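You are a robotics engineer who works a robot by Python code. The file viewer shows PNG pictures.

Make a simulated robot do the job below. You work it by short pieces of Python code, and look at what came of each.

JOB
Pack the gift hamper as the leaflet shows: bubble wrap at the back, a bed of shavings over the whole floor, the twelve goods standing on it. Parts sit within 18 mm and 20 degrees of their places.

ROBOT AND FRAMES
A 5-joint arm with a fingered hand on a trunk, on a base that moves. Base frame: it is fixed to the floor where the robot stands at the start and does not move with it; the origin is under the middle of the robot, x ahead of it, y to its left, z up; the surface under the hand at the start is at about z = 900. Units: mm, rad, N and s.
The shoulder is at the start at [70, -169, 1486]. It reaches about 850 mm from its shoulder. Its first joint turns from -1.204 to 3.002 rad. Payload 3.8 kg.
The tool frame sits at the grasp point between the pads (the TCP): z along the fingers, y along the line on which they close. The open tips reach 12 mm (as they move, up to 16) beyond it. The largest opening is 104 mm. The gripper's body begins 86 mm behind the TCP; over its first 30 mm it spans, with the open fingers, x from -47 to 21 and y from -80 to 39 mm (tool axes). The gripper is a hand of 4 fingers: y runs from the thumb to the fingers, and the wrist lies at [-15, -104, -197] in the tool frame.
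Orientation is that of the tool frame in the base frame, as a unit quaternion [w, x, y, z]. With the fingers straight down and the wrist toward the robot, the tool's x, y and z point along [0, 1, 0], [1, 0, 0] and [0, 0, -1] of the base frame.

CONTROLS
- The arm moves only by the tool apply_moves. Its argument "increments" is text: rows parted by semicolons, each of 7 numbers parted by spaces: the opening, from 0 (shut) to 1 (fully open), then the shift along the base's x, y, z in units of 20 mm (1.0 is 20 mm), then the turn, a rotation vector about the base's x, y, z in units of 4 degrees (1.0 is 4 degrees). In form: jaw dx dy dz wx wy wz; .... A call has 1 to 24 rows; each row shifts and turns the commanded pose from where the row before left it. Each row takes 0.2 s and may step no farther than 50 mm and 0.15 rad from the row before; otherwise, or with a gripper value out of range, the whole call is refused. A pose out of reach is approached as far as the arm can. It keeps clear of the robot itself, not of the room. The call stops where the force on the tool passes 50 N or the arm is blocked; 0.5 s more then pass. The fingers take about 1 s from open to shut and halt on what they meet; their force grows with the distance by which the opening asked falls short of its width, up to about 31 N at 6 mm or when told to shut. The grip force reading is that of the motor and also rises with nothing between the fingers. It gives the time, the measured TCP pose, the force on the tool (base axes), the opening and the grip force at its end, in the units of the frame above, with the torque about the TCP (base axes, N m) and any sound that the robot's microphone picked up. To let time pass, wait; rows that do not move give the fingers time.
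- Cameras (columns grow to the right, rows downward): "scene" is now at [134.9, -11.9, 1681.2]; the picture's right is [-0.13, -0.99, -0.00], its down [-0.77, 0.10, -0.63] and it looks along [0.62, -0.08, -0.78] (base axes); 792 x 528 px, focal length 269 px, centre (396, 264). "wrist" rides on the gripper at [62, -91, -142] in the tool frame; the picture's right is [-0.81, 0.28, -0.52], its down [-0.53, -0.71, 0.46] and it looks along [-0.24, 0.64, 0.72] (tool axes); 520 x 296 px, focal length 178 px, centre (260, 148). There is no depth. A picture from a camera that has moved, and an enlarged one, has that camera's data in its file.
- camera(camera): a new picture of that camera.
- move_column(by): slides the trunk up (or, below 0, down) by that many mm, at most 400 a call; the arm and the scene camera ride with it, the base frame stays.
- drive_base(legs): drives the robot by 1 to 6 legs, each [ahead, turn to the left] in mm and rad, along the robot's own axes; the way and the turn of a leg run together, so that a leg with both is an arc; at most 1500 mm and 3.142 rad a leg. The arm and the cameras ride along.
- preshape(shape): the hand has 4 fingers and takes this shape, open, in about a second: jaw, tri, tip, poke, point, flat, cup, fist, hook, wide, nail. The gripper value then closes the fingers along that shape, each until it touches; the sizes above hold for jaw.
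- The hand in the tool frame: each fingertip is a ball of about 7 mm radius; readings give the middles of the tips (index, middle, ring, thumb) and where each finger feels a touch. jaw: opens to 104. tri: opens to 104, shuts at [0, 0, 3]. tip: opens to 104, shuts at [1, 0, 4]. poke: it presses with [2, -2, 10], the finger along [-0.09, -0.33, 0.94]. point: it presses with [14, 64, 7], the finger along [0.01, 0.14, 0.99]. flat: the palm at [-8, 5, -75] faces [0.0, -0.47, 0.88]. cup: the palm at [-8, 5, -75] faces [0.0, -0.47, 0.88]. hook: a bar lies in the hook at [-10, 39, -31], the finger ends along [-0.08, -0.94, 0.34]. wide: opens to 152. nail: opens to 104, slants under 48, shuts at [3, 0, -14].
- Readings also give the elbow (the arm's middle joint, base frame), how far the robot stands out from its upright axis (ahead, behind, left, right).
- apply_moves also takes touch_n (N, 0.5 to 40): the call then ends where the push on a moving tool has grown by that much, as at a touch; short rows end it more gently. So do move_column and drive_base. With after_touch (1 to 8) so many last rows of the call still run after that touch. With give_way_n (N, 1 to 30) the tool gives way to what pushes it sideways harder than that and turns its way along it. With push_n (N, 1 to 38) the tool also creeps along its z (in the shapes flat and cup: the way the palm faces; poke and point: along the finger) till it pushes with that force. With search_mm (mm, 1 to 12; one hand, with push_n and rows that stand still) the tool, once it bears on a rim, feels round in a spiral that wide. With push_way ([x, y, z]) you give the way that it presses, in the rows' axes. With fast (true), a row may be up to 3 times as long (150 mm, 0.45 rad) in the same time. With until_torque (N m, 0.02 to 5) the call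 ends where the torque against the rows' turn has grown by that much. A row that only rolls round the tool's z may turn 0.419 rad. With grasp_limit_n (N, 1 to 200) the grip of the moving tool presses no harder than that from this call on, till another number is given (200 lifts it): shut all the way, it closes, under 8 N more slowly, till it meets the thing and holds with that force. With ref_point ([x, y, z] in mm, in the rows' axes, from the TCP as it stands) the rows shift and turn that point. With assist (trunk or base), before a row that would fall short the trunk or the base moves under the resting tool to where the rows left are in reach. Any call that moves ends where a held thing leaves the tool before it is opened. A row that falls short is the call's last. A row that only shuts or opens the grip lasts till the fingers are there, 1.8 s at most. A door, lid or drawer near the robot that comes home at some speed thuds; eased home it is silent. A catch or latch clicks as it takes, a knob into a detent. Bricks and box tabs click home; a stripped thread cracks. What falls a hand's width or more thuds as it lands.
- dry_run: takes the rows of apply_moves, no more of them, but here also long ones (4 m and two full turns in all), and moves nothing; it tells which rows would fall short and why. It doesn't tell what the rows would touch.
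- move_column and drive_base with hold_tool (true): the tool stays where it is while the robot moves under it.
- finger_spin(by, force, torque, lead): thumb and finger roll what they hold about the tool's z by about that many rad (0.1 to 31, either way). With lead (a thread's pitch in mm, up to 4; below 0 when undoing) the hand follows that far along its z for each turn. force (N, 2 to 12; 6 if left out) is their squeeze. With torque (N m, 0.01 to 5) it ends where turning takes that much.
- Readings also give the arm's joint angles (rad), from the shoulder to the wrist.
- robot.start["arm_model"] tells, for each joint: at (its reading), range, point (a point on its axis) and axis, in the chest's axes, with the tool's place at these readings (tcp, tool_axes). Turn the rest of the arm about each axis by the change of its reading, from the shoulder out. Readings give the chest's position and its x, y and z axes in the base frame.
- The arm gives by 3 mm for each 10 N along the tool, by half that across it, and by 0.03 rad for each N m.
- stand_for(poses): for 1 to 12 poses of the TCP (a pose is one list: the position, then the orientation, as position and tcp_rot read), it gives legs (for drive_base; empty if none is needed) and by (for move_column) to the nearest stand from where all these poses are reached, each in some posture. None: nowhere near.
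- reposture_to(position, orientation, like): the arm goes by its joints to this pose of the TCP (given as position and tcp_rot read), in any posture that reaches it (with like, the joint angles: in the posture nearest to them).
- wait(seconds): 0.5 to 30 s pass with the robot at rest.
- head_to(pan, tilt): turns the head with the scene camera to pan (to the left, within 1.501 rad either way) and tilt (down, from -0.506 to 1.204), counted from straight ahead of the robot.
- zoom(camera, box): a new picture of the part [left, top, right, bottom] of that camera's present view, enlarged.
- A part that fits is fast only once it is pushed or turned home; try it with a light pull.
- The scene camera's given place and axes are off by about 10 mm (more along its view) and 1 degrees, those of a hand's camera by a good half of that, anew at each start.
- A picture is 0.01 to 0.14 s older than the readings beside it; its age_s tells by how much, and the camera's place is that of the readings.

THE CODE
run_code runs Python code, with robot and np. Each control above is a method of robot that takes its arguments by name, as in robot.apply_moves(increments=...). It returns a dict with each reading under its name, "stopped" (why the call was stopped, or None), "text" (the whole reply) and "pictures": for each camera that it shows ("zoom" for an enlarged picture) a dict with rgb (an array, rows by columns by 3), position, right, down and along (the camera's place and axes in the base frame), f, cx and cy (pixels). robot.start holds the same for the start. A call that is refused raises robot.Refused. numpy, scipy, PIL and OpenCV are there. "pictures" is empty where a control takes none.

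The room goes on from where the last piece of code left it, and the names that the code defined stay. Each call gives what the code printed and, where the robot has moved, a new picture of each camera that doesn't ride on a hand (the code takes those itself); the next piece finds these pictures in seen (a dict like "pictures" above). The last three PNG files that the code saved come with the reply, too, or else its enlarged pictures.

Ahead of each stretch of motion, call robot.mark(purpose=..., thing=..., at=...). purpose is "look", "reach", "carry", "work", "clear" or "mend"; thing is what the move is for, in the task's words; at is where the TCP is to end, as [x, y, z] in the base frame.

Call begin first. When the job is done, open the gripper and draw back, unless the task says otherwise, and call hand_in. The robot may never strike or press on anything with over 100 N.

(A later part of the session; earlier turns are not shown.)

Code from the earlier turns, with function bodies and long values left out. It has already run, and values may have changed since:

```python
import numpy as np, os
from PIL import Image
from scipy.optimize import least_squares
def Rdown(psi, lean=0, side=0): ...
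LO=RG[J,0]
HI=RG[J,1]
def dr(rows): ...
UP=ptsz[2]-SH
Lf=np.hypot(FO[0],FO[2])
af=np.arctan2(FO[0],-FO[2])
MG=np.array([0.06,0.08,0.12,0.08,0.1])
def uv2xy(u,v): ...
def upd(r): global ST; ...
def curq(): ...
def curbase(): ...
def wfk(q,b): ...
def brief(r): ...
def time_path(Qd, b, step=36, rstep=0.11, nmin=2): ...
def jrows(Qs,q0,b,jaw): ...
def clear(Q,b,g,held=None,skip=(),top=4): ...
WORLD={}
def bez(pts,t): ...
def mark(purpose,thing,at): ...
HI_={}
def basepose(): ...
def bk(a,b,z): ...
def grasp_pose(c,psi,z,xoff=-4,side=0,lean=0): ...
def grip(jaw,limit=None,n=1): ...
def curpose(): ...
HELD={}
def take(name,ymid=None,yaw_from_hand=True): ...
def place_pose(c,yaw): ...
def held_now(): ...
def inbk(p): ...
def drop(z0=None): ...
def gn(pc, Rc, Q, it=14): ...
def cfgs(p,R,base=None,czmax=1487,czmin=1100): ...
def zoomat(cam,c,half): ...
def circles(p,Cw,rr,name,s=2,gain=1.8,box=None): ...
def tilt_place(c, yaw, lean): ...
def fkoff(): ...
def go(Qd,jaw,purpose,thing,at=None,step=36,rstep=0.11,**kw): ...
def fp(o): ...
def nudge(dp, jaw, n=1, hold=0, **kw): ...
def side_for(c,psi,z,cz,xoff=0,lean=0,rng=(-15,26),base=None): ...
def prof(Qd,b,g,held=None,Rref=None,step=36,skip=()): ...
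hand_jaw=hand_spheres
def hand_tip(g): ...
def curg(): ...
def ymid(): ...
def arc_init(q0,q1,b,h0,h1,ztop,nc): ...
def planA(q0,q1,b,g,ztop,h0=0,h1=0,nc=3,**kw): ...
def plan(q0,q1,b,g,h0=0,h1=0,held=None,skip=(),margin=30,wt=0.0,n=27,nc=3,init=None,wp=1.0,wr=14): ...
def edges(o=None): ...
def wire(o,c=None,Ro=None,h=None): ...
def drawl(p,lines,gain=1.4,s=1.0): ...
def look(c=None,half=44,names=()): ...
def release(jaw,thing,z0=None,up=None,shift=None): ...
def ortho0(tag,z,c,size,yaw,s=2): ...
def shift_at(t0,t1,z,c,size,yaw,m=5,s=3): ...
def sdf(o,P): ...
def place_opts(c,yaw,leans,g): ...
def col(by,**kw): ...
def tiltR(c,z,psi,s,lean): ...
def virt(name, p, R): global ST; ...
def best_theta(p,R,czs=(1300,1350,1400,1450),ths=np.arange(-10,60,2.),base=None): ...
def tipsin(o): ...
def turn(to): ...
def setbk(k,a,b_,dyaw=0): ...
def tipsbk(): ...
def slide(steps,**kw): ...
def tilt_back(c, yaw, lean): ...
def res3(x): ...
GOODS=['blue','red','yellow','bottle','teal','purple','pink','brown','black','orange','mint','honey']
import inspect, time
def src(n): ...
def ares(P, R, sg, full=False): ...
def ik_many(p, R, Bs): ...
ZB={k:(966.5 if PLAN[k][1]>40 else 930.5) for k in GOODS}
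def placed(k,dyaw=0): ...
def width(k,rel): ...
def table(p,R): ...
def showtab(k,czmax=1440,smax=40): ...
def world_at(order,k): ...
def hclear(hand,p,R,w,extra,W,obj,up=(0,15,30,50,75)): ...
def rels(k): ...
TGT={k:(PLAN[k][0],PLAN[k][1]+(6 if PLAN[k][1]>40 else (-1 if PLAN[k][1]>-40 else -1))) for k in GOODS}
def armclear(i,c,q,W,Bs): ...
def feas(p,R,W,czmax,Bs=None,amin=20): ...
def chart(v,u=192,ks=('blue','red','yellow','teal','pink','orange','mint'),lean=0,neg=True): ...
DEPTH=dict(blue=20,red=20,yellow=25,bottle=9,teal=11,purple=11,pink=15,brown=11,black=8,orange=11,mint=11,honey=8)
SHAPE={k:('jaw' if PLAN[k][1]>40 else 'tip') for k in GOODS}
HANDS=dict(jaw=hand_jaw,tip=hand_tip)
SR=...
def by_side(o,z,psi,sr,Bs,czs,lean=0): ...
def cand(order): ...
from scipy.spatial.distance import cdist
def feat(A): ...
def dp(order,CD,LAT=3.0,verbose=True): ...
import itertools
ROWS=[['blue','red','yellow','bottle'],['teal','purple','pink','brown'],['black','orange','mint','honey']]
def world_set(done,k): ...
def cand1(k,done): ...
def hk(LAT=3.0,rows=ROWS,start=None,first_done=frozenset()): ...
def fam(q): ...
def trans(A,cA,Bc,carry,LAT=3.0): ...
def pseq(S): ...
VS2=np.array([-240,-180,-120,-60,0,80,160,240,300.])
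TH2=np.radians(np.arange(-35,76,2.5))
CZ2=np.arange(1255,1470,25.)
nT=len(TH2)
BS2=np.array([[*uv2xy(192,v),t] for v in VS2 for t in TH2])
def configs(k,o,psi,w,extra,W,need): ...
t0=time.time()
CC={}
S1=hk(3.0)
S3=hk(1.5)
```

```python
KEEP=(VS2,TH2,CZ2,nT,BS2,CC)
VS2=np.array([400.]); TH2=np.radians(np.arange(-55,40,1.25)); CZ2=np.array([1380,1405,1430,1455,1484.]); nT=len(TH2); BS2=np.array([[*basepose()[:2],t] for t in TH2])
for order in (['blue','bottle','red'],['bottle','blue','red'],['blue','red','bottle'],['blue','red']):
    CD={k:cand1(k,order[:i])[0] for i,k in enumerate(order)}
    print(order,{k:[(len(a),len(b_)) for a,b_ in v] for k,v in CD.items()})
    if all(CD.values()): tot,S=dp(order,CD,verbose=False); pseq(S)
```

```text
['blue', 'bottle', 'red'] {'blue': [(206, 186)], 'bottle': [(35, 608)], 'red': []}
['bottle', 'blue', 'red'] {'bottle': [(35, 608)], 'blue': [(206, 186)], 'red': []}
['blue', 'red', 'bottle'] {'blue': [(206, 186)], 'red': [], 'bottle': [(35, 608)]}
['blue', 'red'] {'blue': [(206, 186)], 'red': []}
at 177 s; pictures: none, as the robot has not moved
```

```python
for v in (400,360,330,300,270):
    VS2=np.array([float(v)]); BS2=np.array([[*uv2xy(192,v),t] for t in TH2]); print('--- v',v)
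    for order in (['blue','bottle','red'],['bottle','blue','red']) if v<400 else (['blue','bottle'],):
        CD={k:cand1(k,order[:i])[0] for i,k in enumerate(order)}
        if all(CD.values()): tot,S=dp(order,CD,verbose=False); pseq(S)
```

```text
--- v 400
blue    v400 th-18.8 cz1484 psi -92 s -2 q[ 0.6  0.7  0.8 -1.2  0.9] f-0.7 p0.0 -> v400 th-18.8 cz1484 psi  -4 s -2 q[ 0.8 -0.1  1.1 -1.2 -0.2] f-0.6 p0.1 2.1
bottle  v400 th-18.8 cz1380 psi -60 s -7 q[ 1.2  0.6  0.3 -1.   0.1] f-0.8 p0.9 -> v400 th-18.8 cz1405 psi -30 s -6 q[ 1.2  0.2  0.6 -1.2 -0. ] f-0.8 p0.3 4.6

--- v 360
blue    v360 th-26.3 cz1430 psi -92 s  5 q[ 0.6  0.6  1.2 -1.4  1. ] f-0.7 p0.0 -> v360 th-26.3 cz1430 psi  -4 s  6 q[ 0.9 -0.3  1.  -1.3 -0.2] f-0.7 p0.5 2.6
bottle  v360 th-26.3 cz1380 psi -75 s  5 q[ 1.   0.5  0.7 -1.2  0.5] f-0.8 p0.0 -> v360 th-17.5 cz1405 psi -45 s  6 q[ 1.1  0.2  0.9 -1.3  0.4] f-0.8 p0.0 4.6
red     v360 th-17.5 cz1405 psi -80 s -8 q[ 1.   0.8  0.4 -1.   0.4] f-0.8 p0.7 -> v360 th-17.5 cz1405 psi  -4 s -7 q[ 0.9 -0.   1.2 -1.5 -0.2] f-0.8 p0.0 6.7

bottle  v360 th-12.5 cz1430 psi -75 s -7 q[ 0.9  0.7  0.7 -1.2  0.6] f-0.8 p0.0 -> v360 th-12.5 cz1484 psi -30 s -7 q[ 1.   0.3  0.8 -1.2  0.1] f-0.7 p0.0 2.0
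blue    v360 th-22.5 cz1484 psi -92 s  3 q[ 0.5  0.6  1.1 -1.2  1. ] f-0.7 p0.0 -> v360 th-22.5 cz1484 psi  -4 s  4 q[ 0.8 -0.2  1.  -1.2 -0.2] f-0.6 p0.3 4.5
red     v360 th-22.5 cz1380 psi -80 s -5 q[ 1.1  0.7  0.4 -1.   0.4] f-0.8 p0.6 -> v360 th-22.5 cz1380 psi  -4 s -4 q[ 1.  -0.1  1.1 -1.5 -0.3] f-0.8 p0.1 7.0

--- v 330
blue    v330 th-25.0 cz1405 psi -92 s  3 q[ 0.5  0.6  1.4 -1.5  1. ] f-0.8 p0.0 -> v330 th-16.2 cz1405 psi  -4 s  5 q[ 0.8 -0.2  1.3 -1.5 -0.1] f-0.8 p0.2 3.3
bottle  v330 th-16.2 cz1405 psi -75 s -4 q[ 0.8  0.6  0.9 -1.4  0.6] f-0.8 p0.0 -> v330 th-16.2 cz1405 psi -30 s -3 q[ 1.   0.2  0.9 -1.4  0.1] f-0.8 p0.0 4.3
red     v330 th-16.2 cz1405 psi -80 s-14 q[ 0.8  0.8  0.7 -1.2  0.5] f-0.8 p0.1 -> v330 th -2.5 cz1405 psi  -4 s-13 q[ 0.7  0.2  1.5 -1.6 -0.1] f-0.8 p0.1 6.7

bottle  v330 th-13.8 cz1484 psi -75 s -5 q[ 0.7  0.6  0.8 -1.1  0.7] f-0.7 p0.0 -> v330 th-13.8 cz1484 psi -30 s -4 q[ 0.9  0.2  0.9 -1.2  0.1] f-0.7 p0.0 1.9
blue    v330 th-23.8 cz1484 psi -92 s  6 q[ 0.4  0.6  1.2 -1.3  1.1] f-0.6 p0.0 -> v330 th-23.8 cz1484 psi  -4 s  7 q[ 0.8 -0.3  1.  -1.2 -0.2] f-0.6 p0.5 4.7
red     v330 th-23.8 cz1484 psi -80 s -3 q[ 1.   0.6  0.3 -0.8  0.5] f-0.6 p0.8 -> v330 th-23.8 cz1484 psi  -4 s -1 q[ 0.9 -0.2  1.  -1.2 -0.2] f-0.7 p0.2 7.3

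--- v 300
blue    v300 th-22.5 cz1484 psi -92 s  6 q[ 0.4  0.6  1.4 -1.4  1.2] f-0.6 p0.0 -> v300 th-16.2 cz1484 psi  -4 s  7 q[ 0.7 -0.2  1.1 -1.2 -0.1] f-0.6 p0.3 3.4
bottle  v300 th-16.2 cz1484 psi -75 s -2 q[ 0.7  0.6  1.  -1.2  0.7] f-0.7 p0.0 -> v300 th-16.2 cz1484 psi -30 s  0 q[ 0.9  0.2  0.9 -1.2  0.1] f-0.7 p0.0 4.5
red     v300 th-16.2 cz1484 psi -80 s-13 q[ 0.7  0.7  0.7 -1.1  0.6] f-0.7 p0.1 -> v300 th  1.2 cz1484 psi  -4 s-12 q[ 0.6  0.2  1.5 -1.4 -0. ] f-0.6 p0.1 6.8

bottle  v300 th-22.5 cz1455 psi -75 s  4 q[ 0.8  0.5  1.  -1.2  0.7] f-0.7 p0.0 -> v300 th-22.5 cz1455 psi -30 s  3 q[ 1.   0.   0.8 -1.2  0.1] f-0.7 p0.0 2.1
blue    v300 th-22.5 cz1484 psi -92 s  6 q[ 0.4  0.6  1.4 -1.4  1.2] f-0.6 p0.0 -> v300 th-15.0 cz1484 psi  -4 s  6 q[ 0.7 -0.2  1.2 -1.2 -0.1] f-0.6 p0.3 4.8
red     v300 th-15.0 cz1484 psi -80 s-14 q[ 0.6  0.8  0.7 -1.1  0.7] f-0.7 p0.1 -> v300 th  2.5 cz1484 psi  -4 s-13 q[ 0.6  0.2  1.5 -1.4 -0. ] f-0.6 p0.1 7.4

--- v 270
blue    v270 th-22.5 cz1484 psi -92 s 10 q[ 0.3  0.5  1.5 -1.4  1.2] f-0.6 p0.1 -> v270 th-18.8 cz1484 psi  -4 s 11 q[ 0.7 -0.3  1.1 -1.2 -0.1] f-0.6 p0.5 3.8
bottle  v270 th-18.8 cz1484 psi -75 s  2 q[ 0.6  0.5  1.1 -1.3  0.8] f-0.7 p0.0 -> v270 th-18.8 cz1484 psi -30 s  3 q[ 0.9  0.1  0.9 -1.2  0.2] f-0.7 p0.0 4.9
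red     v270 th-18.8 cz1484 psi -80 s-11 q[ 0.6  0.7  0.9 -1.2  0.7] f-0.7 p0.1 -> v270 th  3.7 cz1484 psi  -4 s-10 q[ 0.6  0.2  1.5 -1.4  0. ] f-0.6 p0.1 7.2

bottle  v270 th-22.5 cz1484 psi -75 s  6 q[ 0.7  0.4  1.1 -1.2  0.8] f-0.6 p0.0 -> v270 th-22.5 cz1484 psi -30 s  5 q[ 1.   0.   0.8 -1.1  0.2] f-0.7 p0.0 2.2
blue    v270 th-22.5 cz1484 psi -92 s 10 q[ 0.3  0.5  1.5 -1.4  1.2] f-0.6 p0.1 -> v270 th-16.2 cz1484 psi  -4 s 10 q[ 0.7 -0.3  1.1 -1.2 -0. ] f-0.6 p0.4 5.2
red     v270 th-16.2 cz1484 psi -80 s-14 q[ 0.5  0.7  0.9 -1.3  0.7] f-0.8 p0.1 -> v270 th  7.5 cz1484 psi  -4 s-13 q[ 0.5  0.3  1.5 -1.5  0.1] f-0.6 p0.1 7.7
at 177 s; pictures: none, as the robot has not moved
```

```python
VS2,TH2,CZ2,nT,BS2,CC=KEEP
def startstate(q,cz,th,iv): 
    it=int(np.argmin(np.abs(TH2-th))); return (np.array([[iv*nT+it,cz,0,*q,0,0]]),np.array([0.]),[()])
st=startstate([0.8,-0.1,1.1,-1.2,-0.2],1484,np.radians(-20),len(VS2)-1)
CCs=CC
def restrict(vs):
    return {key:([(a[np.isin(VS2[a[:,0].astype(int)//nT],vs)],b_[np.isin(VS2[b_[:,0].astype(int)//nT],vs)]) for a,b_ in L],ex) for key,(L,ex) in CCs.items()}
for vs in ([0],[-60],[-120]):
    CC={key:([(a,b_) for a,b_ in L if len(a) and len(b_)],ex) for key,(L,ex) in restrict(vs).items()}
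    try:
        pseq(hk(3.0,start=st,first_done=frozenset(['blue'])))
        S=hk(3.0,start=st,first_done=frozenset(['blue','red','bottle'])); print('three done:',S[-1][3],[s[0] for s in S])
    except Exception as e: print(vs,repr(e))
CC=CCs
```

```text
yellow  v0 th-10.0 cz1455 psi  -7 s-15 q[ 0.9  0.2  0.7 -0.9 -0.3] f-0.6 p0.2 -> v0 th 32.5 cz1455 psi  -4 s-14 q[ 0.4  0.5  1.7 -1.7  0.4] f-0.7 p0.1 7.1
bottle  v0 th-15.0 cz1455 psi -45 s  6 q[ 0.3  0.2  1.9 -1.6  0.6] f-0.5 p0.0 -> v0 th-15.0 cz1455 psi   0 s  6 q[ 0.9 -0.3  1.1 -1.3 -0.1] f-0.7 p0.3 9.9
red     v0 th-15.0 cz1455 psi -80 s  7 q[ 0.   0.6  2.  -1.7  1.3] f-0.6 p0.1 -> v0 th 22.5 cz1455 psi  -4 s  7 q[ 0.6  0.2  1.5 -1.5  0.4] f-0.7 p0.0 13.3
teal    v0 th-35.0 cz1455 psi  -7 s-20 q[ 0.5 -0.1  1.3 -1.1 -0.6] f-0.4 p0.1 -> v0 th 62.5 cz1455 psi  -4 s-19 q[ 0.1  0.7  1.8 -1.8  1. ] f-0.8 p0.9 19.3
purple  v0 th-15.0 cz1455 psi -75 s -7 q[ 0.2  0.6  1.7 -1.6  1. ] f-0.7 p0.0 -> v0 th 15.0 cz1455 psi  30 s -7 q[ 0.4 -0.1  1.6 -1.4 -0.3] f-0.5 p0.1 23.2
brown   v0 th-15.0 cz1455 psi -30 s -4 q[ 0.7  0.2  1.  -1.   0.2] f-0.5 p0.0 -> v0 th-15.0 cz1455 psi  15 s -2 q[ 0.5 -0.3  1.4 -1.3 -0.5] f-0.5 p0.4 25.8
pink    v0 th-15.0 cz1330 psi -19 s-19 q[ 1.1  0.3  0.6 -1.  -0.3] f-0.7 p0.4 -> v0 th 40.0 cz1455 psi  -4 s-18 q[ 0.   0.7  1.9 -1.7  0.7] f-0.6 p0.1 30.7
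honey   v0 th -5.0 cz1455 psi -75 s -6 q[ 0.4  0.6  1.1 -1.2  1. ] f-0.7 p0.0 -> v0 th -5.0 cz1455 psi  15 s -7 q[ 0.2 -0.1  1.8 -1.3 -0.4] f-0.3 p0.5 34.0
black   v0 th -5.0 cz1430 psi -30 s-19 q[ 0.4  0.5  1.2 -1.1  0.2] f-0.5 p0.1 -> v0 th 25.0 cz1430 psi  60 s-19 q[ 0.2 -0.1  1.8 -1.3 -0.8] f-0.3 p0.2 37.1
mint    v0 th 25.0 cz1405 psi -26 s 13 q[-0.9  1.4  0.7  0.5  2.2] f0.9 p0.5 -> v0 th 37.5 cz1405 psi  -4 s 12 q[-1.1  2.   2.2 -1.   2.7] f0.3 p1.0 42.5
orange  v0 th 15.0 cz1405 psi -27 s 10 q[-1.1  1.9  1.7 -0.4  2.7] f0.5 p0.9 -> v0 th 42.5 cz1355 psi  86 s  9 q[-0.8  2.   1.8  0.4  1.5] f1.4 p0.6 47.6

three done: 41.986238901562146 ['yellow', 'teal', 'purple', 'brown', 'pink', 'honey', 'black', 'mint', 'orange']
yellow  v-60 th -5.0 cz1455 psi  -7 s-13 q[ 0.8  0.2  0.9 -1.1 -0.1] f-0.6 p0.1 -> v-60 th 37.5 cz1455 psi  -4 s-12 q[ 0.5  0.5  1.7 -1.7  0.5] f-0.8 p0.1 6.9
bottle  v-60 th -7.5 cz1455 psi -30 s -2 q[ 0.2  0.3  2.  -1.6  0.4] f-0.5 p0.0 -> v-60 th -7.5 cz1455 psi  15 s -1 q[ 0.9 -0.2  1.1 -1.4 -0.3] f-0.8 p0.2 9.7
red     v-60 th -7.5 cz1455 psi -80 s  9 q[-0.1  0.6  2.2 -1.8  1.5] f-0.6 p0.3 -> v-60 th 27.5 cz1455 psi  -4 s 10 q[ 0.6  0.2  1.5 -1.5  0.5] f-0.7 p0.1 13.6
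teal    v-60 th-22.5 cz1455 psi  -7 s-19 q[ 0.3  0.1  1.6 -1.2 -0.4] f-0.3 p0.1 -> v-60 th 67.5 cz1455 psi  -4 s-18 q[ 0.1  0.7  1.7 -1.8  1. ] f-0.9 p0.9 19.1
purple  v-60 th-10.0 cz1455 psi -75 s -6 q[ 0.   0.6  1.9 -1.7  1.1] f-0.7 p0.0 -> v-60 th 25.0 cz1455 psi  30 s -6 q[ 0.4  0.   1.6 -1.4 -0.1] f-0.5 p0.1 23.1
pink    v-60 th -7.5 cz1430 psi -19 s-20 q[ 0.8  0.4  0.8 -1.  -0.1] f-0.5 p0.1 -> v-60 th 47.5 cz1455 psi  -4 s-18 q[ 0.   0.7  1.9 -1.8  0.8] f-0.7 p0.2 28.1
brown   v-60 th  2.5 cz1405 psi -45 s -3 q[ 0.4  0.5  1.4 -1.4  0.7] f-0.6 p0.0 -> v-60 th  2.5 cz1405 psi  15 s -4 q[ 0.4 -0.1  1.7 -1.5 -0.2] f-0.5 p0.0 30.6
honey   v-60 th  2.5 cz1455 psi -75 s-13 q[ 0.2  0.7  1.2 -1.5  1.1] f-0.8 p0.1 -> v-60 th  2.5 cz1455 psi  30 s-14 q[ 0.1 -0.1  1.8 -1.3 -0.6] f-0.3 p0.6 33.1
black   v-60 th  2.5 cz1430 psi -45 s-12 q[ 0.3  0.6  1.4 -1.3  0.7] f-0.6 p0.1 -> v-60 th 22.5 cz1430 psi  60 s-11 q[ 0.3 -0.3  1.6 -1.3 -0.7] f-0.4 p0.4 36.3
mint    v-60 th 22.5 cz1355 psi  64 s-20 q[-0.9  1.5  0.7  1.   0.7] f1.4 p0.5 -> v-60 th 42.5 cz1405 psi  86 s-19 q[-0.9  1.7  2.1 -0.3  0.9] f0.9 p0.5 41.3
orange  v-60 th 20.0 cz1405 psi -27 s 16 q[-1.   1.8  1.8 -0.5  2.6] f0.5 p0.7 -> v-60 th 45.0 cz1280 psi  86 s 16 q[-0.7  2.2  1.8  0.5  1.8] f1.5 p1.2 47.2

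three done: 41.125499724847145 ['yellow', 'teal', 'purple', 'pink', 'brown', 'honey', 'black', 'mint', 'orange']
yellow  v-120 th  0.0 cz1455 psi  -7 s-10 q[ 0.7  0.2  1.  -1.2 -0. ] f-0.6 p0.1 -> v-120 th 42.5 cz1455 psi  -4 s -9 q[ 0.5  0.6  1.6 -1.7  0.6] f-0.8 p0.1 7.0
bottle  v-120 th  2.5 cz1455 psi -30 s -1 q[ 0.1  0.4  2.1 -1.7  0.6] f-0.5 p0.0 -> v-120 th  2.5 cz1455 psi  15 s  0 q[ 0.8 -0.1  1.2 -1.4 -0.2] f-0.7 p0.1 9.7
red     v-120 th  2.5 cz1455 psi -80 s 20 q[-0.4  0.8  2.4 -1.7  2. ] f-0.3 p0.5 -> v-120 th 25.0 cz1455 psi  -4 s 19 q[ 0.7  0.1  1.4 -1.3  0.6] f-0.6 p0.1 14.4
teal    v-120 th-12.5 cz1455 psi  -7 s-17 q[ 0.2  0.2  1.8 -1.3 -0.2] f-0.3 p0.1 -> v-120 th 72.5 cz1455 psi  -4 s-16 q[ 0.2  0.7  1.5 -1.8  1.1] f-0.9 p0.8 19.5
purple  v-120 th -7.5 cz1455 psi -60 s -6 q[-0.1  0.6  2.  -1.7  1. ] f-0.5 p0.0 -> v-120 th 35.0 cz1455 psi  30 s -6 q[ 0.4  0.1  1.6 -1.4  0. ] f-0.5 p0.1 23.8
pink    v-120 th  0.0 cz1455 psi -19 s-20 q[ 0.6  0.5  1.  -1.1  0.1] f-0.5 p0.1 -> v-120 th 55.0 cz1455 psi  -4 s-20 q[ 0.1  0.7  1.8 -1.8  0.9] f-0.8 p0.3 28.4
brown   v-120 th  7.5 cz1430 psi -45 s  1 q[ 0.3  0.5  1.5 -1.4  0.9] f-0.6 p0.0 -> v-120 th  7.5 cz1430 psi  15 s  0 q[ 0.4 -0.1  1.6 -1.4 -0.1] f-0.5 p0.0 30.8
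honey   v-120 th  7.5 cz1430 psi -75 s-18 q[ 0.2  0.7  1.4 -1.7  1.2] f-0.9 p0.1 -> v-120 th  7.5 cz1405 psi  45 s-19 q[ 0.2 -0.2  1.9 -1.4 -0.8] f-0.3 p0.3 33.1
black   v-120 th  7.5 cz1455 psi -30 s-16 q[ 0.1  0.6  1.5 -1.3  0.6] f-0.4 p0.1 -> v-120 th 40.0 cz1455 psi  60 s-15 q[ 0.3 -0.   1.6 -1.2 -0.4] f-0.3 p0.1 36.0
mint    v-120 th -5.0 cz1455 psi -26 s-17 q[ 0.4  0.5  1.2 -1.1  0.2] f-0.4 p0.1 -> v-120 th 60.0 cz1455 psi  -4 s-16 q[-0.2  0.7  2.  -1.8  1.2] f-0.6 p0.3 40.7
orange  v-120 th 27.5 cz1455 psi -27 s-20 q[-0.1  0.7  1.7 -1.5  0.9] f-0.6 p0.1 -> v-120 th 57.5 cz1380 psi  86 s-19 q[-0.8  1.9  2.1 -0.5  1.3] f0.7 p0.4 50.8

three done: 43.963714810197104 ['yellow', 'teal', 'purple', 'pink', 'brown', 'honey', 'black', 'mint', 'orange']
at 177 s; pictures: none, as the robot has not moved
```

```python
XO=dict(blue=-5,red=-5,yellow=-6,bottle=-2.5)
def gpose(k,psi,s,lean=0,o=None):
    o=WORLD[k] if o is None else o; R=Rdown(psi,lean,s); return np.array([o['x'],o['y'],o['z1']-DEPTH[k]])-R[:,0]*XO.get(k,0.5),R
def lsq(f,q0): return least_squares(f,np.clip(q0,LO+MG/2+1e-4,HI-MG/2-1e-4),bounds=(LO+MG/2,HI-MG/2)).x
def ik_pick(k,psi,b,q0,lean=0,o=None):
    # closing line along psi (tipped by lean); the lean about it is free
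    o=WORLD[k] if o is None else o; c=np.array([o['x'],o['y'],o['z1']-DEPTH[k]]); ty=Rdown(psi,lean)[:,1]
    def f(q):
        p,R,_,_=wfk(q,b); return np.r_[(p+R[:,0]*XO.get(k,0.5)-c)/2,(R[:,1]-ty)*20,(q-q0)*0.002]
    q=lsq(f,q0); R=wfk(q,b)[1]; Rr=Rdown(psi,lean).T@R
    return q,np.degrees(np.arctan2(Rr[0,2],Rr[2,2])),np.abs(f(q)[:6]).max()
def ik_up(P,pt,ut,b,q0,wt=20,soft=0):
    def f(q):
        p,R,_,_=wfk(q,b); return np.r_[(p+R@pt-P)/2,(R@ut)[:2]*wt,(q-q0)*0.01,soft*np.maximum(0,0.3-np.minimum(q-LO,HI-q)),soft*max(0,0.45-q[2])]
    return lsq(f,q0)
def objpose(q,b):
    p,R,_,_=wfk(q,b); Ro=R@HELD['Ro']; return p+R@HELD['ct'],np.arctan2(Ro[1,0],Ro[0,0]),np.degrees(np.arccos(min(1,Ro[2,2])))
def ik_place(k,b,q0,dz=0,ab=None):
    return ik_up(bk(*(TGT[k] if ab is None else ab),ZB[k]+dz),HELD['ct'],HELD['Ro'][2]*0+HELD['Ro'][:,2],b,q0)
def yawerr(k,yaw):
    per=np.pi/2 if k=='red' else np.pi; d=yaw-placed(k)['yaw']; return np.degrees((d+per/2)%per-per/2)
b0=curbase(); psi=WORLD['blue']['yaw']-np.pi/2
for th in (-22,-20,-19,-18,-16):
    b=np.r_[b0[:3],np.radians(th)]; q,s,e=ik_pick('blue',psi,b,np.array([0.6,0.7,0.8,-1.2,0.9])); virt('blue',*wfk(q,b)[:2])
    q1=ik_place('blue',b,np.array([0.8,-0.1,1.1,-1.2,-0.2])); c,yaw,t=objpose(q1,b); print(th,q,round(s,1),round(e,3),q1,inbk(c),round(yawerr('blue',yaw),1),round(t,2)); HELD.clear()
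# the sweep of the turn with the hand as it is
hand_spheres=hand_jaw
print(min(clear(curq(),np.r_[b0[:3],t],104,top=1)[0]+(round(np.degrees(t)),) for t in np.radians(np.arange(19,-20,-2.))))
```

```text
-22 [ 0.64  0.62  0.81 -1.1   0.95] 2.5 0.0 [ 0.79 -0.19  1.03 -1.19 -0.15] [-124.5   84.5] -3.2 0.0
-20 [ 0.63  0.65  0.8  -1.13  0.95] 0.1 0.0 [ 0.77 -0.16  1.08 -1.21 -0.19] [-124.5   84.5] -1.0 0.0
-19 [ 0.63  0.66  0.79 -1.14  0.95] -1.1 0.0 [ 0.76 -0.14  1.1  -1.22 -0.2 ] [-124.5   84.5] 0.1 0.0
-18 [ 0.62  0.68  0.78 -1.15  0.95] -2.2 0.0 [ 0.75 -0.13  1.12 -1.23 -0.22] [-124.5   84.5] 1.2 0.0
-16 [ 0.61  0.71  0.76 -1.17  0.95] -4.6 0.0 [ 0.72 -0.1   1.17 -1.25 -0.25] [-124.5   84.5] 3.3 0.0
(12.0, 'basket', 0, 21, -1)
at 177 s; pictures: none, as the robot has not moved
```

```python
mark('reach','blue box',gpose('blue',psi,0)[0])
r=turn(np.radians(-19))
r=upd(robot.preshape(shape='jaw')); brief(r); print(r['fingertips'],curq(),curbase(),fkoff())
z=zoomat('scene',np.array([660,-470,1000.]),66); HI_['s']=z
Image.fromarray(drawl(z,[l for n in GOODS for l in wire(WORLD[n])],1.7,2)).save('look.png')
```

```text
turn None [249.5 365.6] -18.59620205357699 [439.8, -176.3, 1032.3]
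{'stopped': None, 'time_s': 180.4, 'position': [439.5, -176.4, 1032.2], 'tcp_rot': [-0.079, 0.91, 0.405, 0.028], 'force': [-0.7, 0.4, -0.3], 'finger_gap': 100.8, 'finger_force': 0.0, 'joint angles': [-1.065, 1.742, 0.0, 1.847, 0.0, -0.391, 2.157], 'robot x, y, heading': [249.6, 365.0, -0.324], 'chest position': [249.6, 364.4, 1485.5]}
[[5.8, 55.8, 3.9], [-10.4, 55.5, 4.1], [-28.2, 54.9, 1.0], [-0.4, -59.0, 2.4]] [-1.06  1.74  1.85 -0.39  2.16] [ 249.6   364.4  1485.5    -0.32] [ 0.02  0.52 -0.41]
at 180 s; pictures: scene, look.png
```

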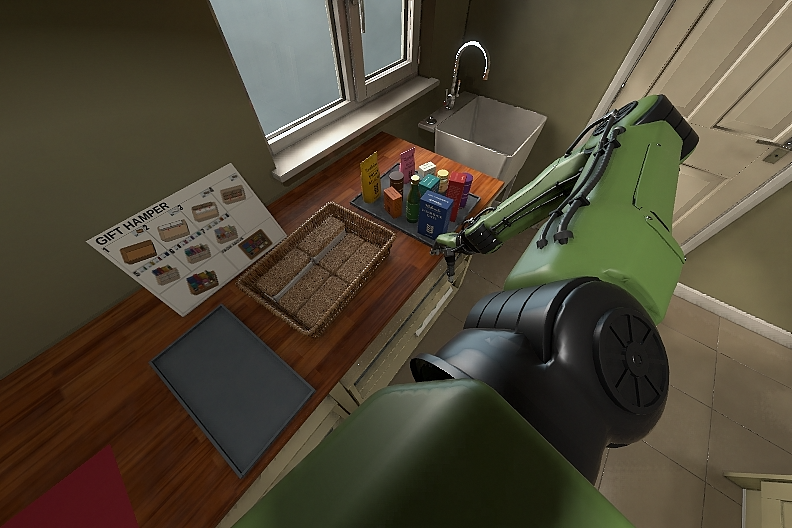

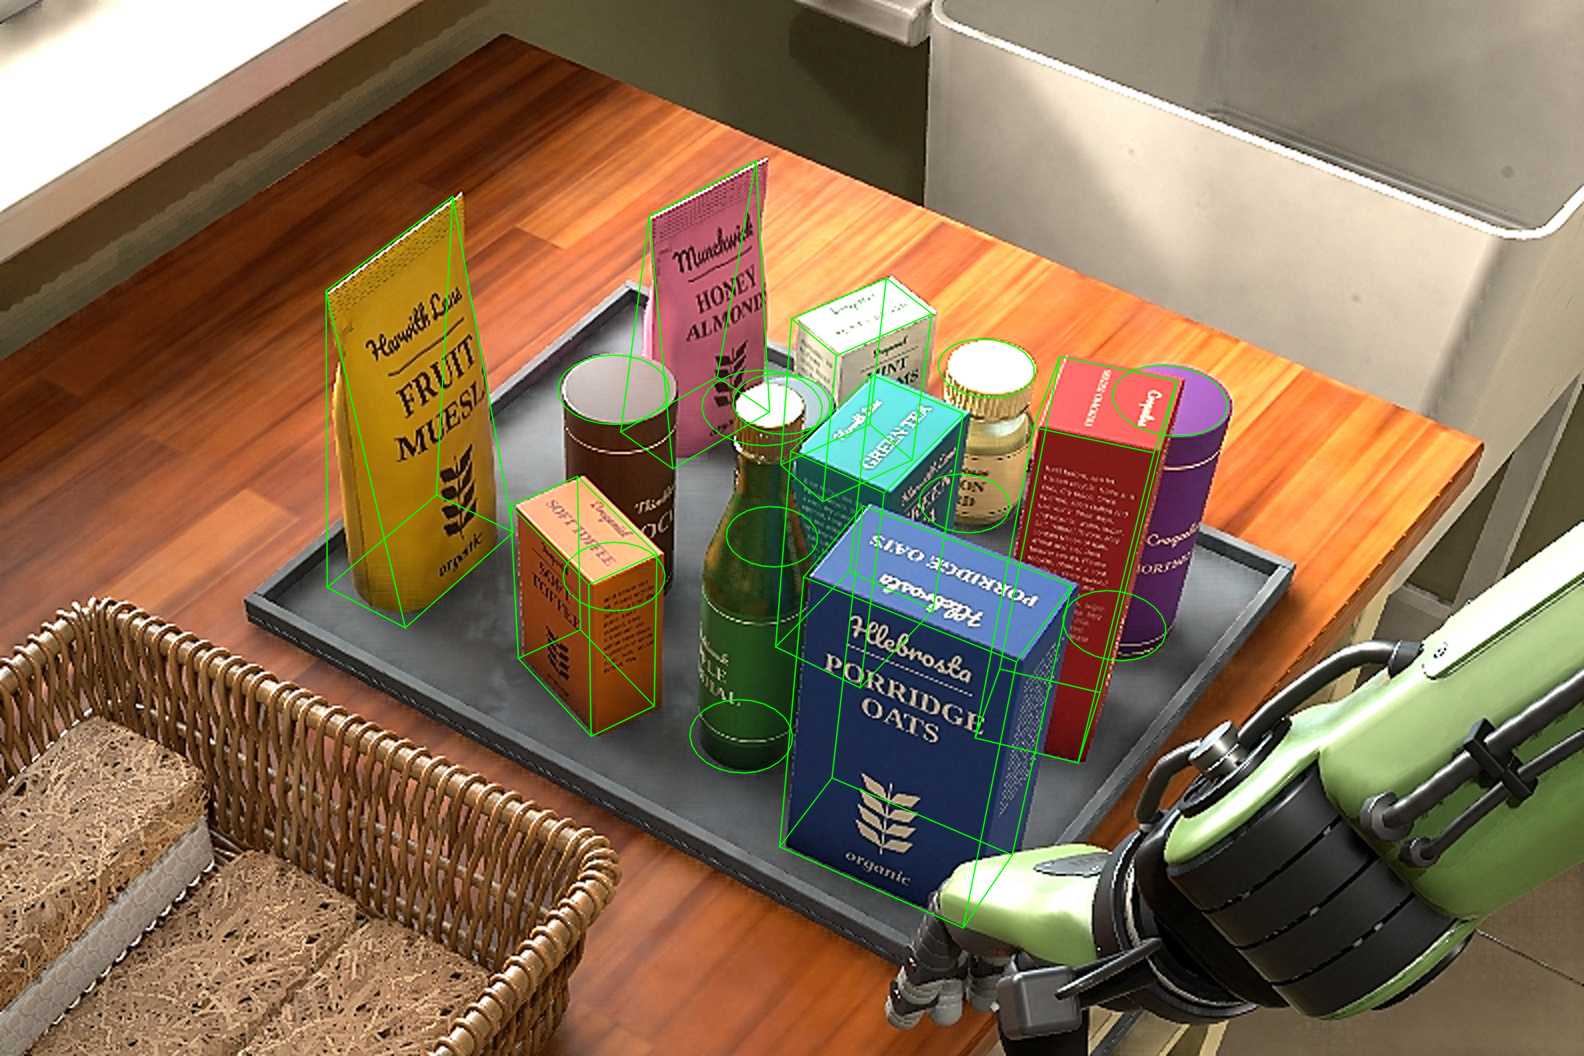

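```python
b=curbase(); qg,s,e=ik_pick('blue',psi,b,np.array([0.6,0.7,0.8,-1.2,0.9])); print(qg,s,e)
Qd=planA(curq(),qg,b,90,1130,h0=0,h1=35,nc=3,margin=45)
prof(Qd,b,90)
rows=jrows(time_path(Qd,b),curq(),b,0.85); print(dr(rows)['text'])
```

```text
[ 0.62  0.67  0.79 -1.14  0.95] -1.5573776136302144 1.0031563357770779e-07
[ 443. -185. 1039.] [ 6. -6. 48.] elb 1481 112.0 blue 15
[ 450. -199. 1049.] [ 1. -7. 45.] elb 1465 100.8 blue 15
[ 457. -213. 1060.] [-4. -8. 42.] elb 1444 87.9 blue 29
[ 465. -228. 1071.] [-9. -8. 38.] elb 1417 74.0 blue 32
[ 476. -246. 1083.] [-14.  -8.  34.] elb 1384 59.4 blue 32
[ 490. -266. 1096.] [-17.  -8.  29.] elb 1346 48.2 blue 21
[ 505. -288. 1107.] [-19.  -6.  24.] elb 1311 44.4 blue 21
[ 519. -309. 1115.] [-19.  -5.  19.] elb 1285 45.0 blue 21
[ 531. -331. 1120.] [-18.  -3.  14.] elb 1269 49.9 blue 21
[ 542. -351. 1121.] [-14.  -1.   9.] elb 1263 49.5 blue 10
[ 551. -368. 1118.] [-10.   1.   6.] elb 1267 42.6 blue 10
[ 557. -379. 1111.] [-6.  1.  3.] elb 1276 34.9 blue 10
[ 561. -386. 1099.] [-2.  1.  0.] elb 1287 26.1 blue 10
[ 561. -388. 1069.] [-0.  1. -0.] elb 1287 14.1 blue 35
[ 561. -388. 1053.] [ 0.  0. -0.] elb 1286 8.1 blue 38
every row is in reach
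fingertips at the last pose, as now bent (base frame): [[564.0, -444.0, 1049.0], [547.0, -442.0, 1049.0], [530.0, -442.0, 1053.0], [563.0, -329.0, 1051.0]]
at 180 s; pictures: scene
```

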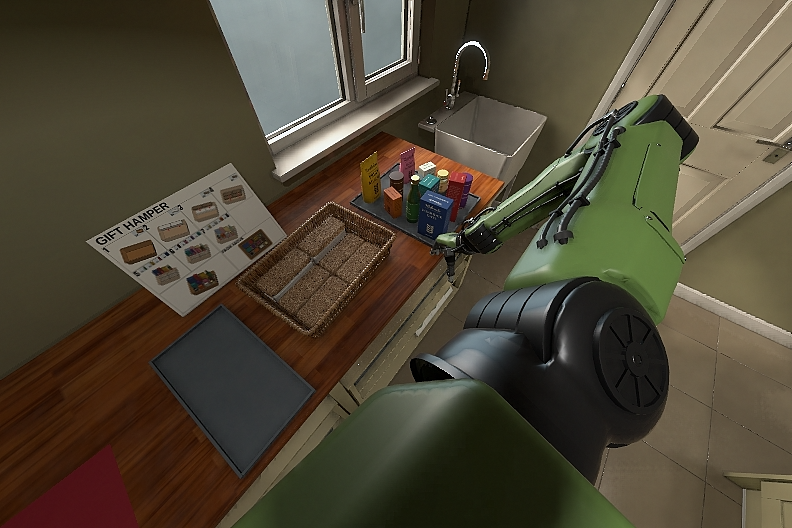

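```python
r=go(Qd,0.85,'reach','blue box')
look(names=['blue']); print(curq(),qg,fkoff()); tipsin(WORLD['blue'])
```

```text
go 15 rows; stopped None pos [ 561.9 -388.  1053.4] err [0.9  0.06 0.41] rot err [0.09 0.05 0.17] F [-0.1, 0.1, -0.4] gap 90.2 0.1 cz 1485.5 []
[ 0.62  0.67  0.79 -1.14  0.95] [ 0.62  0.67  0.79 -1.14  0.95] [-1.38 -0.58 -0.25]
at 184 s; pictures: scene, look.png
```

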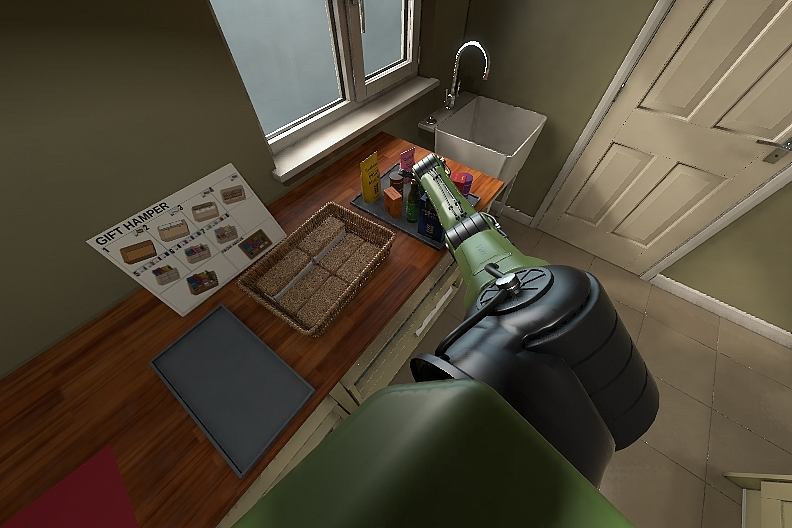

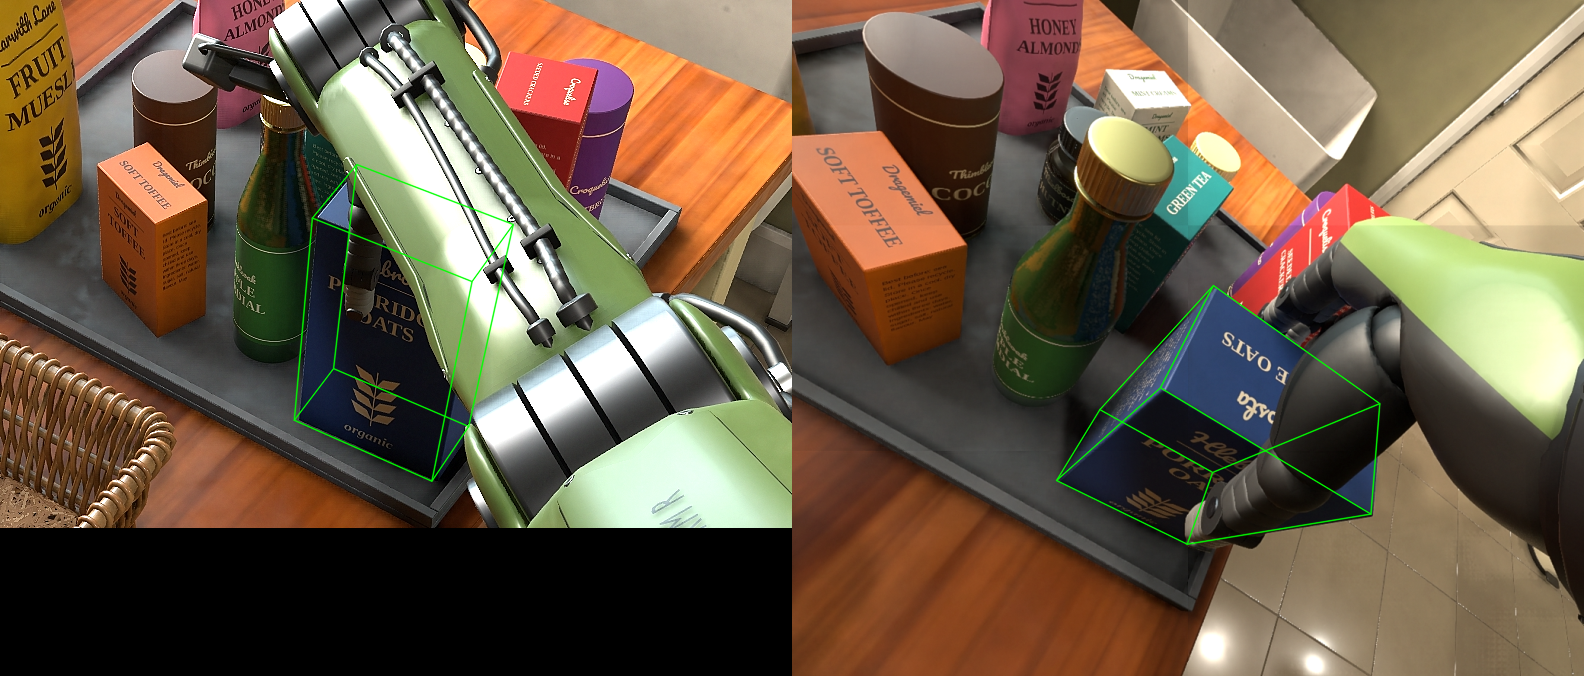

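```python
r=grip(0,15); print(r.get('touch'),r['force'])
take('blue',ymid())
def curve(P0,P1,z0,z1,k0=40,k1=40,mid=(),n=90):
    # straight up from P0 to z0, a rounded way across, straight down from z1 to P1
    A=np.r_[P0[:2],max(z0,P0[2])];E=np.r_[P1[:2],max(z1,P1[2])]
    C=[A,A+[0,0,k0],*[np.array(m,float) for m in mid],E+[0,0,k1],E] if len(mid) else [A,A+[0,0,k0],A+(E-A)*0.3+[0,0,k0],A+(E-A)*0.7+[0,0,k1],E+[0,0,k1],E]
    P=np.concatenate([np.linspace(P0,A,12)[:-1],bez(C,np.linspace(0,1,200)),np.linspace(E,P1,12)[1:]])
    s=np.r_[0,np.cumsum(np.linalg.norm(np.diff(P,axis=0),axis=1)+1e-9)]; t=np.linspace(0,s[-1],max(12,int(s[-1]/9)))
    return np.stack([np.interp(t,s,P[:,j]) for j in range(3)],1)
def follow(P,b,q0,pt=None,ut=None,wt=20,soft=0):
    pt=HELD['ct'] if pt is None else pt; ut=HELD['Ro'][:,2] if ut is None else ut; Q=[q0]
    for p in P[1:]: Q.append(ik_up(p,pt,ut,b,Q[-1],wt,soft))
    return np.array(Q)
def cprof(Qd,b,g,step=36,skip=()):
    Qs=time_path(Qd,b,step); Qp=np.r_[Qd[:1],Qs]
    for i,q in enumerate(Qs):
        c,yaw,t=objpose(q,b); cl=clear(np.linspace(Qp[i],Qp[i+1],5)[1:],b,g,HELD['S'],skip=skip,top=2)
        print(c.round(0),'yaw %.0f tilt %.1f'%(yawerr(HELD['name'],yaw),t),q.round(2),[(x[0],x[1],x[3]) for x in cl])
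b=curbase(); q0=curq(); c0=objpose(q0,b)[0]
P=curve(c0,bk(*TGT['blue'],ZB['blue']+18),950,1005,70,50); Qd=follow(P,b,q0); cprof(Qd,b,curg())
```

```text
{'stopped': None, 'time_s': 186.8, 'position': [561.4, -388.5, 1053.3], 'tcp_rot': [-0.002, 1.0, -0.019, -0.012], 'force': [0.4, 0.8, 0.6], 'finger_gap': 60.9, 'finger_force': 15.3, 'joint angles': [0.625, 0.67, 0.0, 0.784, 0.0, -1.138, 0.948], 'robot x, y, heading': [249.6, 365.0, -0.324], 'chest position': [250.3, 366.3, 1485.8]}
   mean force : [0.18, 0.33, 0.33]
   touch : [[7.3, 30.9, -22.6], [-10.7, 30.1, 4.2], None, [1.6, -25.0, 2.8]]
   joints allow a turn about the tool's z of : [0.0, 0.0]
[[4.9, 42.7, 6.7], [-11.6, 34.6, 4.5], [-27.3, 38.1, 0.2], [0.5, -30.2, 2.9]]
[[7.3, 30.9, -22.6], [-10.7, 30.1, 4.2], None, [1.6, -25.0, 2.8]] [0.4, 0.8, 0.6]
held blue bottom centre in tool [ -1.84   3.48 148.9 ]
[ 556. -390.  927.] yaw 89 tilt 0.0 [ 0.63  0.69  0.84 -1.23  0.98] [(8.3, 'counter', 61), (22.8, 'red', 15)]
[ 557. -388.  962.] yaw 87 tilt 0.0 [ 0.65  0.7   0.93 -1.35  1.  ] [(27.9, 'bottle', 72), (30.8, 'red', 18)]
[ 571. -369.  987.] yaw 87 tilt 0.0 [ 0.64  0.7   1.06 -1.47  0.99] [(19.5, 'bottle', 72), (49.4, 'red', 18)]
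[ 589. -344. 1001.] yaw -89 tilt 0.0 [ 0.62  0.67  1.19 -1.54  0.97] [(18.7, 'bottle', 72), (66.8, 'basket', 61)]
[ 609. -317. 1010.] yaw -84 tilt 0.0 [ 0.6   0.64  1.29 -1.59  0.92] [(31.8, 'bottle', 66), (36.7, 'basket', 61)]
[ 629. -289. 1017.] yaw -78 tilt 0.0 [ 0.59  0.6   1.38 -1.62  0.85] [(17.3, 'basket', 61), (60.8, 'bottle', 66)]
[ 648. -262. 1022.] yaw -72 tilt 0.0 [ 0.58  0.55  1.45 -1.64  0.78] [(17.9, 'basket', 61), (87.4, 'bottle', 68)]
[ 666. -237. 1026.] yaw -66 tilt 0.0 [ 0.58  0.51  1.5  -1.64  0.71] [(22.7, 'basket', 63), (93.0, 'C2', 61)]
[ 684. -211. 1029.] yaw -60 tilt 0.0 [ 0.58  0.46  1.54 -1.64  0.62] [(26.3, 'basket', 60), (96.3, 'C2', 61)]
[ 702. -186. 1031.] yaw -54 tilt 0.0 [ 0.59  0.41  1.57 -1.64  0.54] [(29.3, 'basket', 58), (99.2, 'C2', 60)]
[ 721. -161. 1033.] yaw -48 tilt 0.0 [ 0.6   0.35  1.59 -1.63  0.46] [(31.7, 'basket', 59), (94.2, 'A1', 60)]
[ 739. -135. 1035.] yaw -42 tilt 0.0 [ 0.61  0.3   1.59 -1.62  0.37] [(38.1, 'basket', 59), (85.7, 'A1', 60)]
[ 758. -109. 1037.] yaw -36 tilt 0.0 [ 0.63  0.24  1.59 -1.61  0.28] [(50.3, 'basket', 59), (79.1, 'A1', 60)]
[ 778.  -81. 1038.] yaw -30 tilt 0.0 [ 0.64  0.18  1.57 -1.6   0.2 ] [(66.0, 'basket', 59), (74.5, 'A1', 60)]
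[ 798.  -53. 1038.] yaw -24 tilt 0.0 [ 0.67  0.11  1.55 -1.58  0.11] [(72.3, 'A2', 60), (73.1, 'A1', 60)]
[ 818.  -25. 1038.] yaw -18 tilt 0.0 [ 0.69  0.05  1.5  -1.55  0.03] [(71.7, 'A2', 60), (72.6, 'A1', 62)]
[ 839.    4. 1036.] yaw -12 tilt 0.0 [ 0.72 -0.01  1.45 -1.52 -0.05] [(70.1, 'basket', 60), (70.5, 'A1', 58)]
[ 859.   32. 1033.] yaw -7 tilt 0.0 [ 0.75 -0.06  1.37 -1.48 -0.12] [(56.4, 'basket', 60), (67.3, 'A2', 58)]
[ 879.   60. 1025.] yaw -2 tilt 0.0 [ 0.77 -0.11  1.28 -1.42 -0.18] [(40.4, 'basket', 60), (59.4, 'A2', 58)]
[ 891.   76. 1000.] yaw 1 tilt 0.0 [ 0.77 -0.14  1.19 -1.33 -0.21] [(20.8, 'basket', 58), (34.2, 'A2', 59)]
[891.  76. 985.] yaw 0 tilt 0.0 [ 0.76 -0.14  1.16 -1.29 -0.21] [(18.5, 'A2', 61), (19.4, 'basket', 58)]
at 187 s; pictures: scene
```

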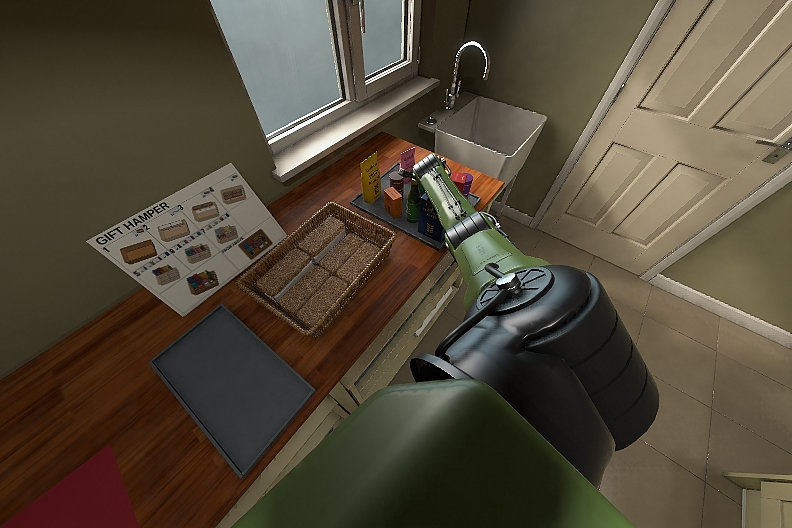

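```python
look()
E=bk(*TGT['blue'],ZB['blue']+18)
P=curve(c0,E,950,1005,mid=[np.r_[c0[:2]+[-5,10],1060],np.r_[c0[:2]*0.75+E[:2]*0.25+[-20,15],1070],np.r_[c0[:2]*0.3+E[:2]*0.7,1050]],k0=70,k1=50); Qd=follow(P,b,q0); cprof(Qd,b,curg())
```

```text
held at [ 365.41 -216.07] 904.4742833608943 yaw 1.9205800351196705 tilt 8.537736462515939e-07
[ 556. -390.  928.] yaw 89 tilt 0.0 [ 0.63  0.69  0.85 -1.23  0.98] [(8.4, 'counter', 61), (22.8, 'red', 15)]
[ 556. -390.  963.] yaw 86 tilt 0.0 [ 0.65  0.71  0.93 -1.36  1.  ] [(28.4, 'bottle', 78), (30.6, 'red', 18)]
[ 558. -383.  998.] yaw 84 tilt 0.0 [ 0.67  0.72  1.03 -1.48  1.01] [(28.7, 'bottle', 72), (46.9, 'red', 10)]
[ 569. -362. 1023.] yaw 85 tilt 0.0 [ 0.66  0.72  1.16 -1.6   1.  ] [(24.4, 'bottle', 66), (70.7, 'teal', 60)]
[ 586. -335. 1037.] yaw 89 tilt 0.0 [ 0.64  0.69  1.28 -1.67  0.98] [(25.0, 'bottle', 66), (70.9, 'basket', 63)]
[ 605. -306. 1045.] yaw -86 tilt 0.0 [ 0.63  0.65  1.38 -1.72  0.92] [(40.5, 'bottle', 66), (52.9, 'basket', 61)]
[ 624. -278. 1049.] yaw -80 tilt 0.0 [ 0.61  0.61  1.47 -1.74  0.86] [(48.3, 'basket', 61), (70.0, 'bottle', 66)]
[ 642. -253. 1052.] yaw -73 tilt 0.0 [ 0.61  0.57  1.53 -1.75  0.79] [(50.0, 'basket', 61), (98.8, 'bottle', 62)]
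[ 660. -228. 1054.] yaw -67 tilt 0.0 [ 0.6   0.52  1.58 -1.74  0.71] [(52.3, 'basket', 63), (119.5, 'bottle', 58)]
[ 677. -204. 1054.] yaw -61 tilt 0.0 [ 0.6   0.47  1.61 -1.74  0.63] [(53.6, 'basket', 62), (123.7, 'C2', 61)]
[ 695. -180. 1055.] yaw -55 tilt 0.0 [ 0.61  0.42  1.63 -1.73  0.55] [(54.3, 'basket', 58), (124.3, 'C2', 60)]
[ 713. -156. 1055.] yaw -49 tilt 0.0 [ 0.61  0.36  1.65 -1.71  0.46] [(54.4, 'basket', 59), (114.8, 'A1', 60)]
[ 732. -131. 1054.] yaw -42 tilt 0.0 [ 0.62  0.3   1.65 -1.69  0.38] [(55.2, 'basket', 59), (105.1, 'A1', 60)]
[ 752. -106. 1053.] yaw -36 tilt 0.0 [ 0.64  0.24  1.64 -1.67  0.29] [(60.8, 'basket', 59), (96.6, 'A1', 60)]
[ 772.  -80. 1051.] yaw -30 tilt 0.0 [ 0.65  0.18  1.62 -1.65  0.2 ] [(71.3, 'basket', 59), (89.4, 'A1', 60)]
[ 793.  -52. 1049.] yaw -24 tilt 0.0 [ 0.67  0.12  1.58 -1.62  0.11] [(83.9, 'A2', 60), (86.0, 'basket', 59)]
[ 815.  -24. 1046.] yaw -18 tilt 0.0 [ 0.69  0.05  1.53 -1.58  0.03] [(80.2, 'A2', 60), (81.8, 'A1', 62)]
[ 836.    4. 1042.] yaw -12 tilt 0.0 [ 0.72 -0.01  1.47 -1.54 -0.05] [(75.4, 'basket', 60), (76.2, 'A1', 58)]
[ 858.   32. 1036.] yaw -7 tilt 0.0 [ 0.75 -0.06  1.39 -1.49 -0.12] [(59.4, 'basket', 60), (70.5, 'A2', 58)]
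[ 879.   60. 1026.] yaw -2 tilt 0.0 [ 0.77 -0.11  1.29 -1.43 -0.18] [(41.5, 'basket', 60), (60.5, 'A2', 58)]
[ 891.   76. 1000.] yaw 1 tilt 0.0 [ 0.77 -0.14  1.19 -1.33 -0.21] [(20.8, 'basket', 58), (34.5, 'A2', 59)]
[891.  76. 985.] yaw 0 tilt 0.0 [ 0.76 -0.14  1.16 -1.29 -0.21] [(18.5, 'A2', 61), (19.4, 'basket', 58)]
at 187 s; pictures: look.png
```

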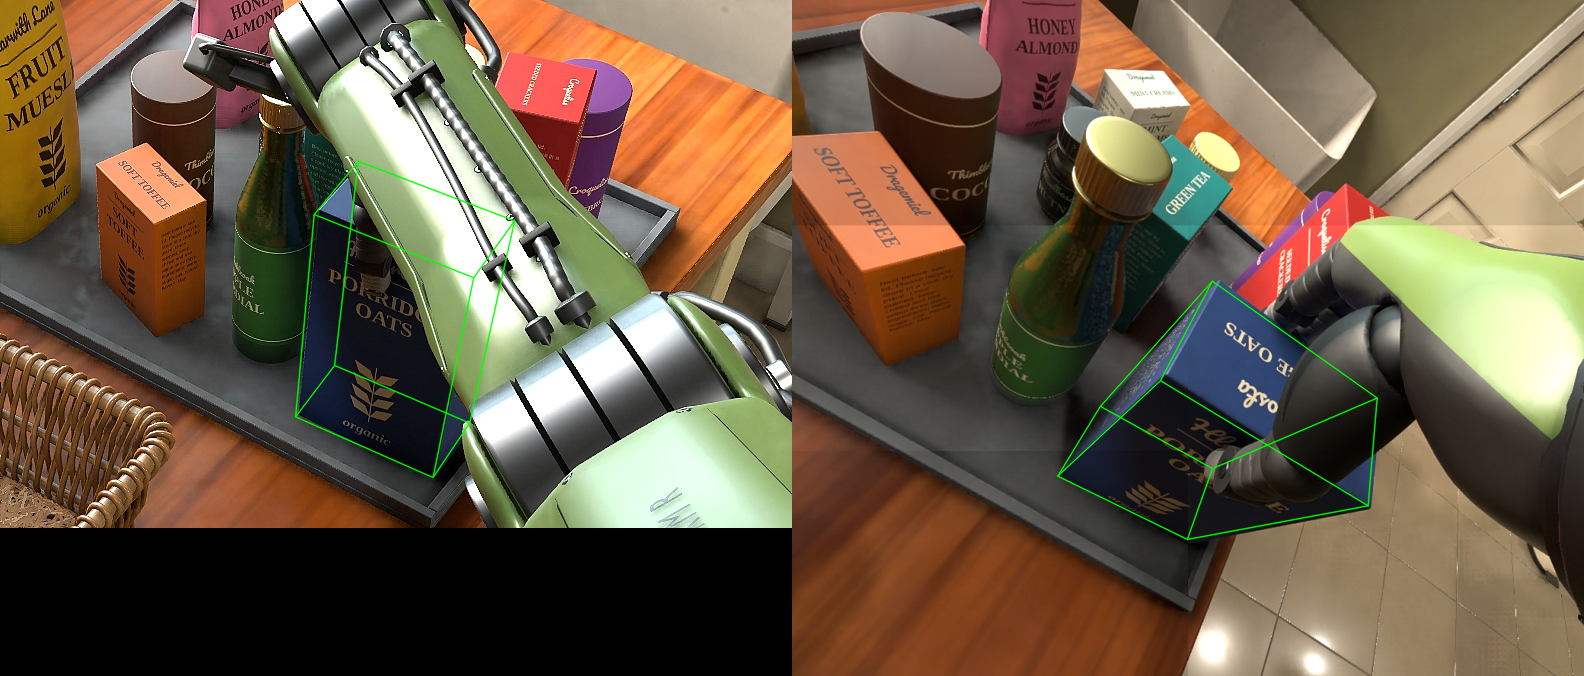

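```python
E=bk(*TGT['blue'],1010)
P=curve(c0,E,950,1012,mid=[np.r_[c0[:2]+[-5,10],1060],np.r_[c0[:2]*0.75+E[:2]*0.25+[-20,15],1070],np.r_[c0[:2]*0.3+E[:2]*0.7,1050]],k0=70,k1=40); Qd=follow(P,b,q0)
r=go(Qd,0,'carry','blue box',at=wfk(ik_place('blue',b,Qd[-1]),b)[0]); print(r.get('touch'),r['torque'])
look(bk(*TGT['blue'],1050),56)
```

```text
go 22 rows; stopped None pos [ 886.9   79.6 1158. ] err [-1.18 -1.91 -0.83] rot err [ 0.25  0.23 -0.12] F [-0.1, 1.0, -3.6] gap 56.4 14.9 cz 1486.6 [('touch', [None, [-11.0, 30.8, 4.0], [-27.1, 30.1, 0.5], [-0.3, -23.3, 3.1]])]
[None, [-11.0, 30.8, 4.0], [-27.1, 30.1, 0.5], [-0.3, -23.3, 3.1]] [0.02, 0.03, 0.04]
held at [-123.09   82.8 ] 1009.1423528697012 yaw 90.52903320405623 tilt 0.33809077461257964
at 192 s; pictures: scene, look.png
```

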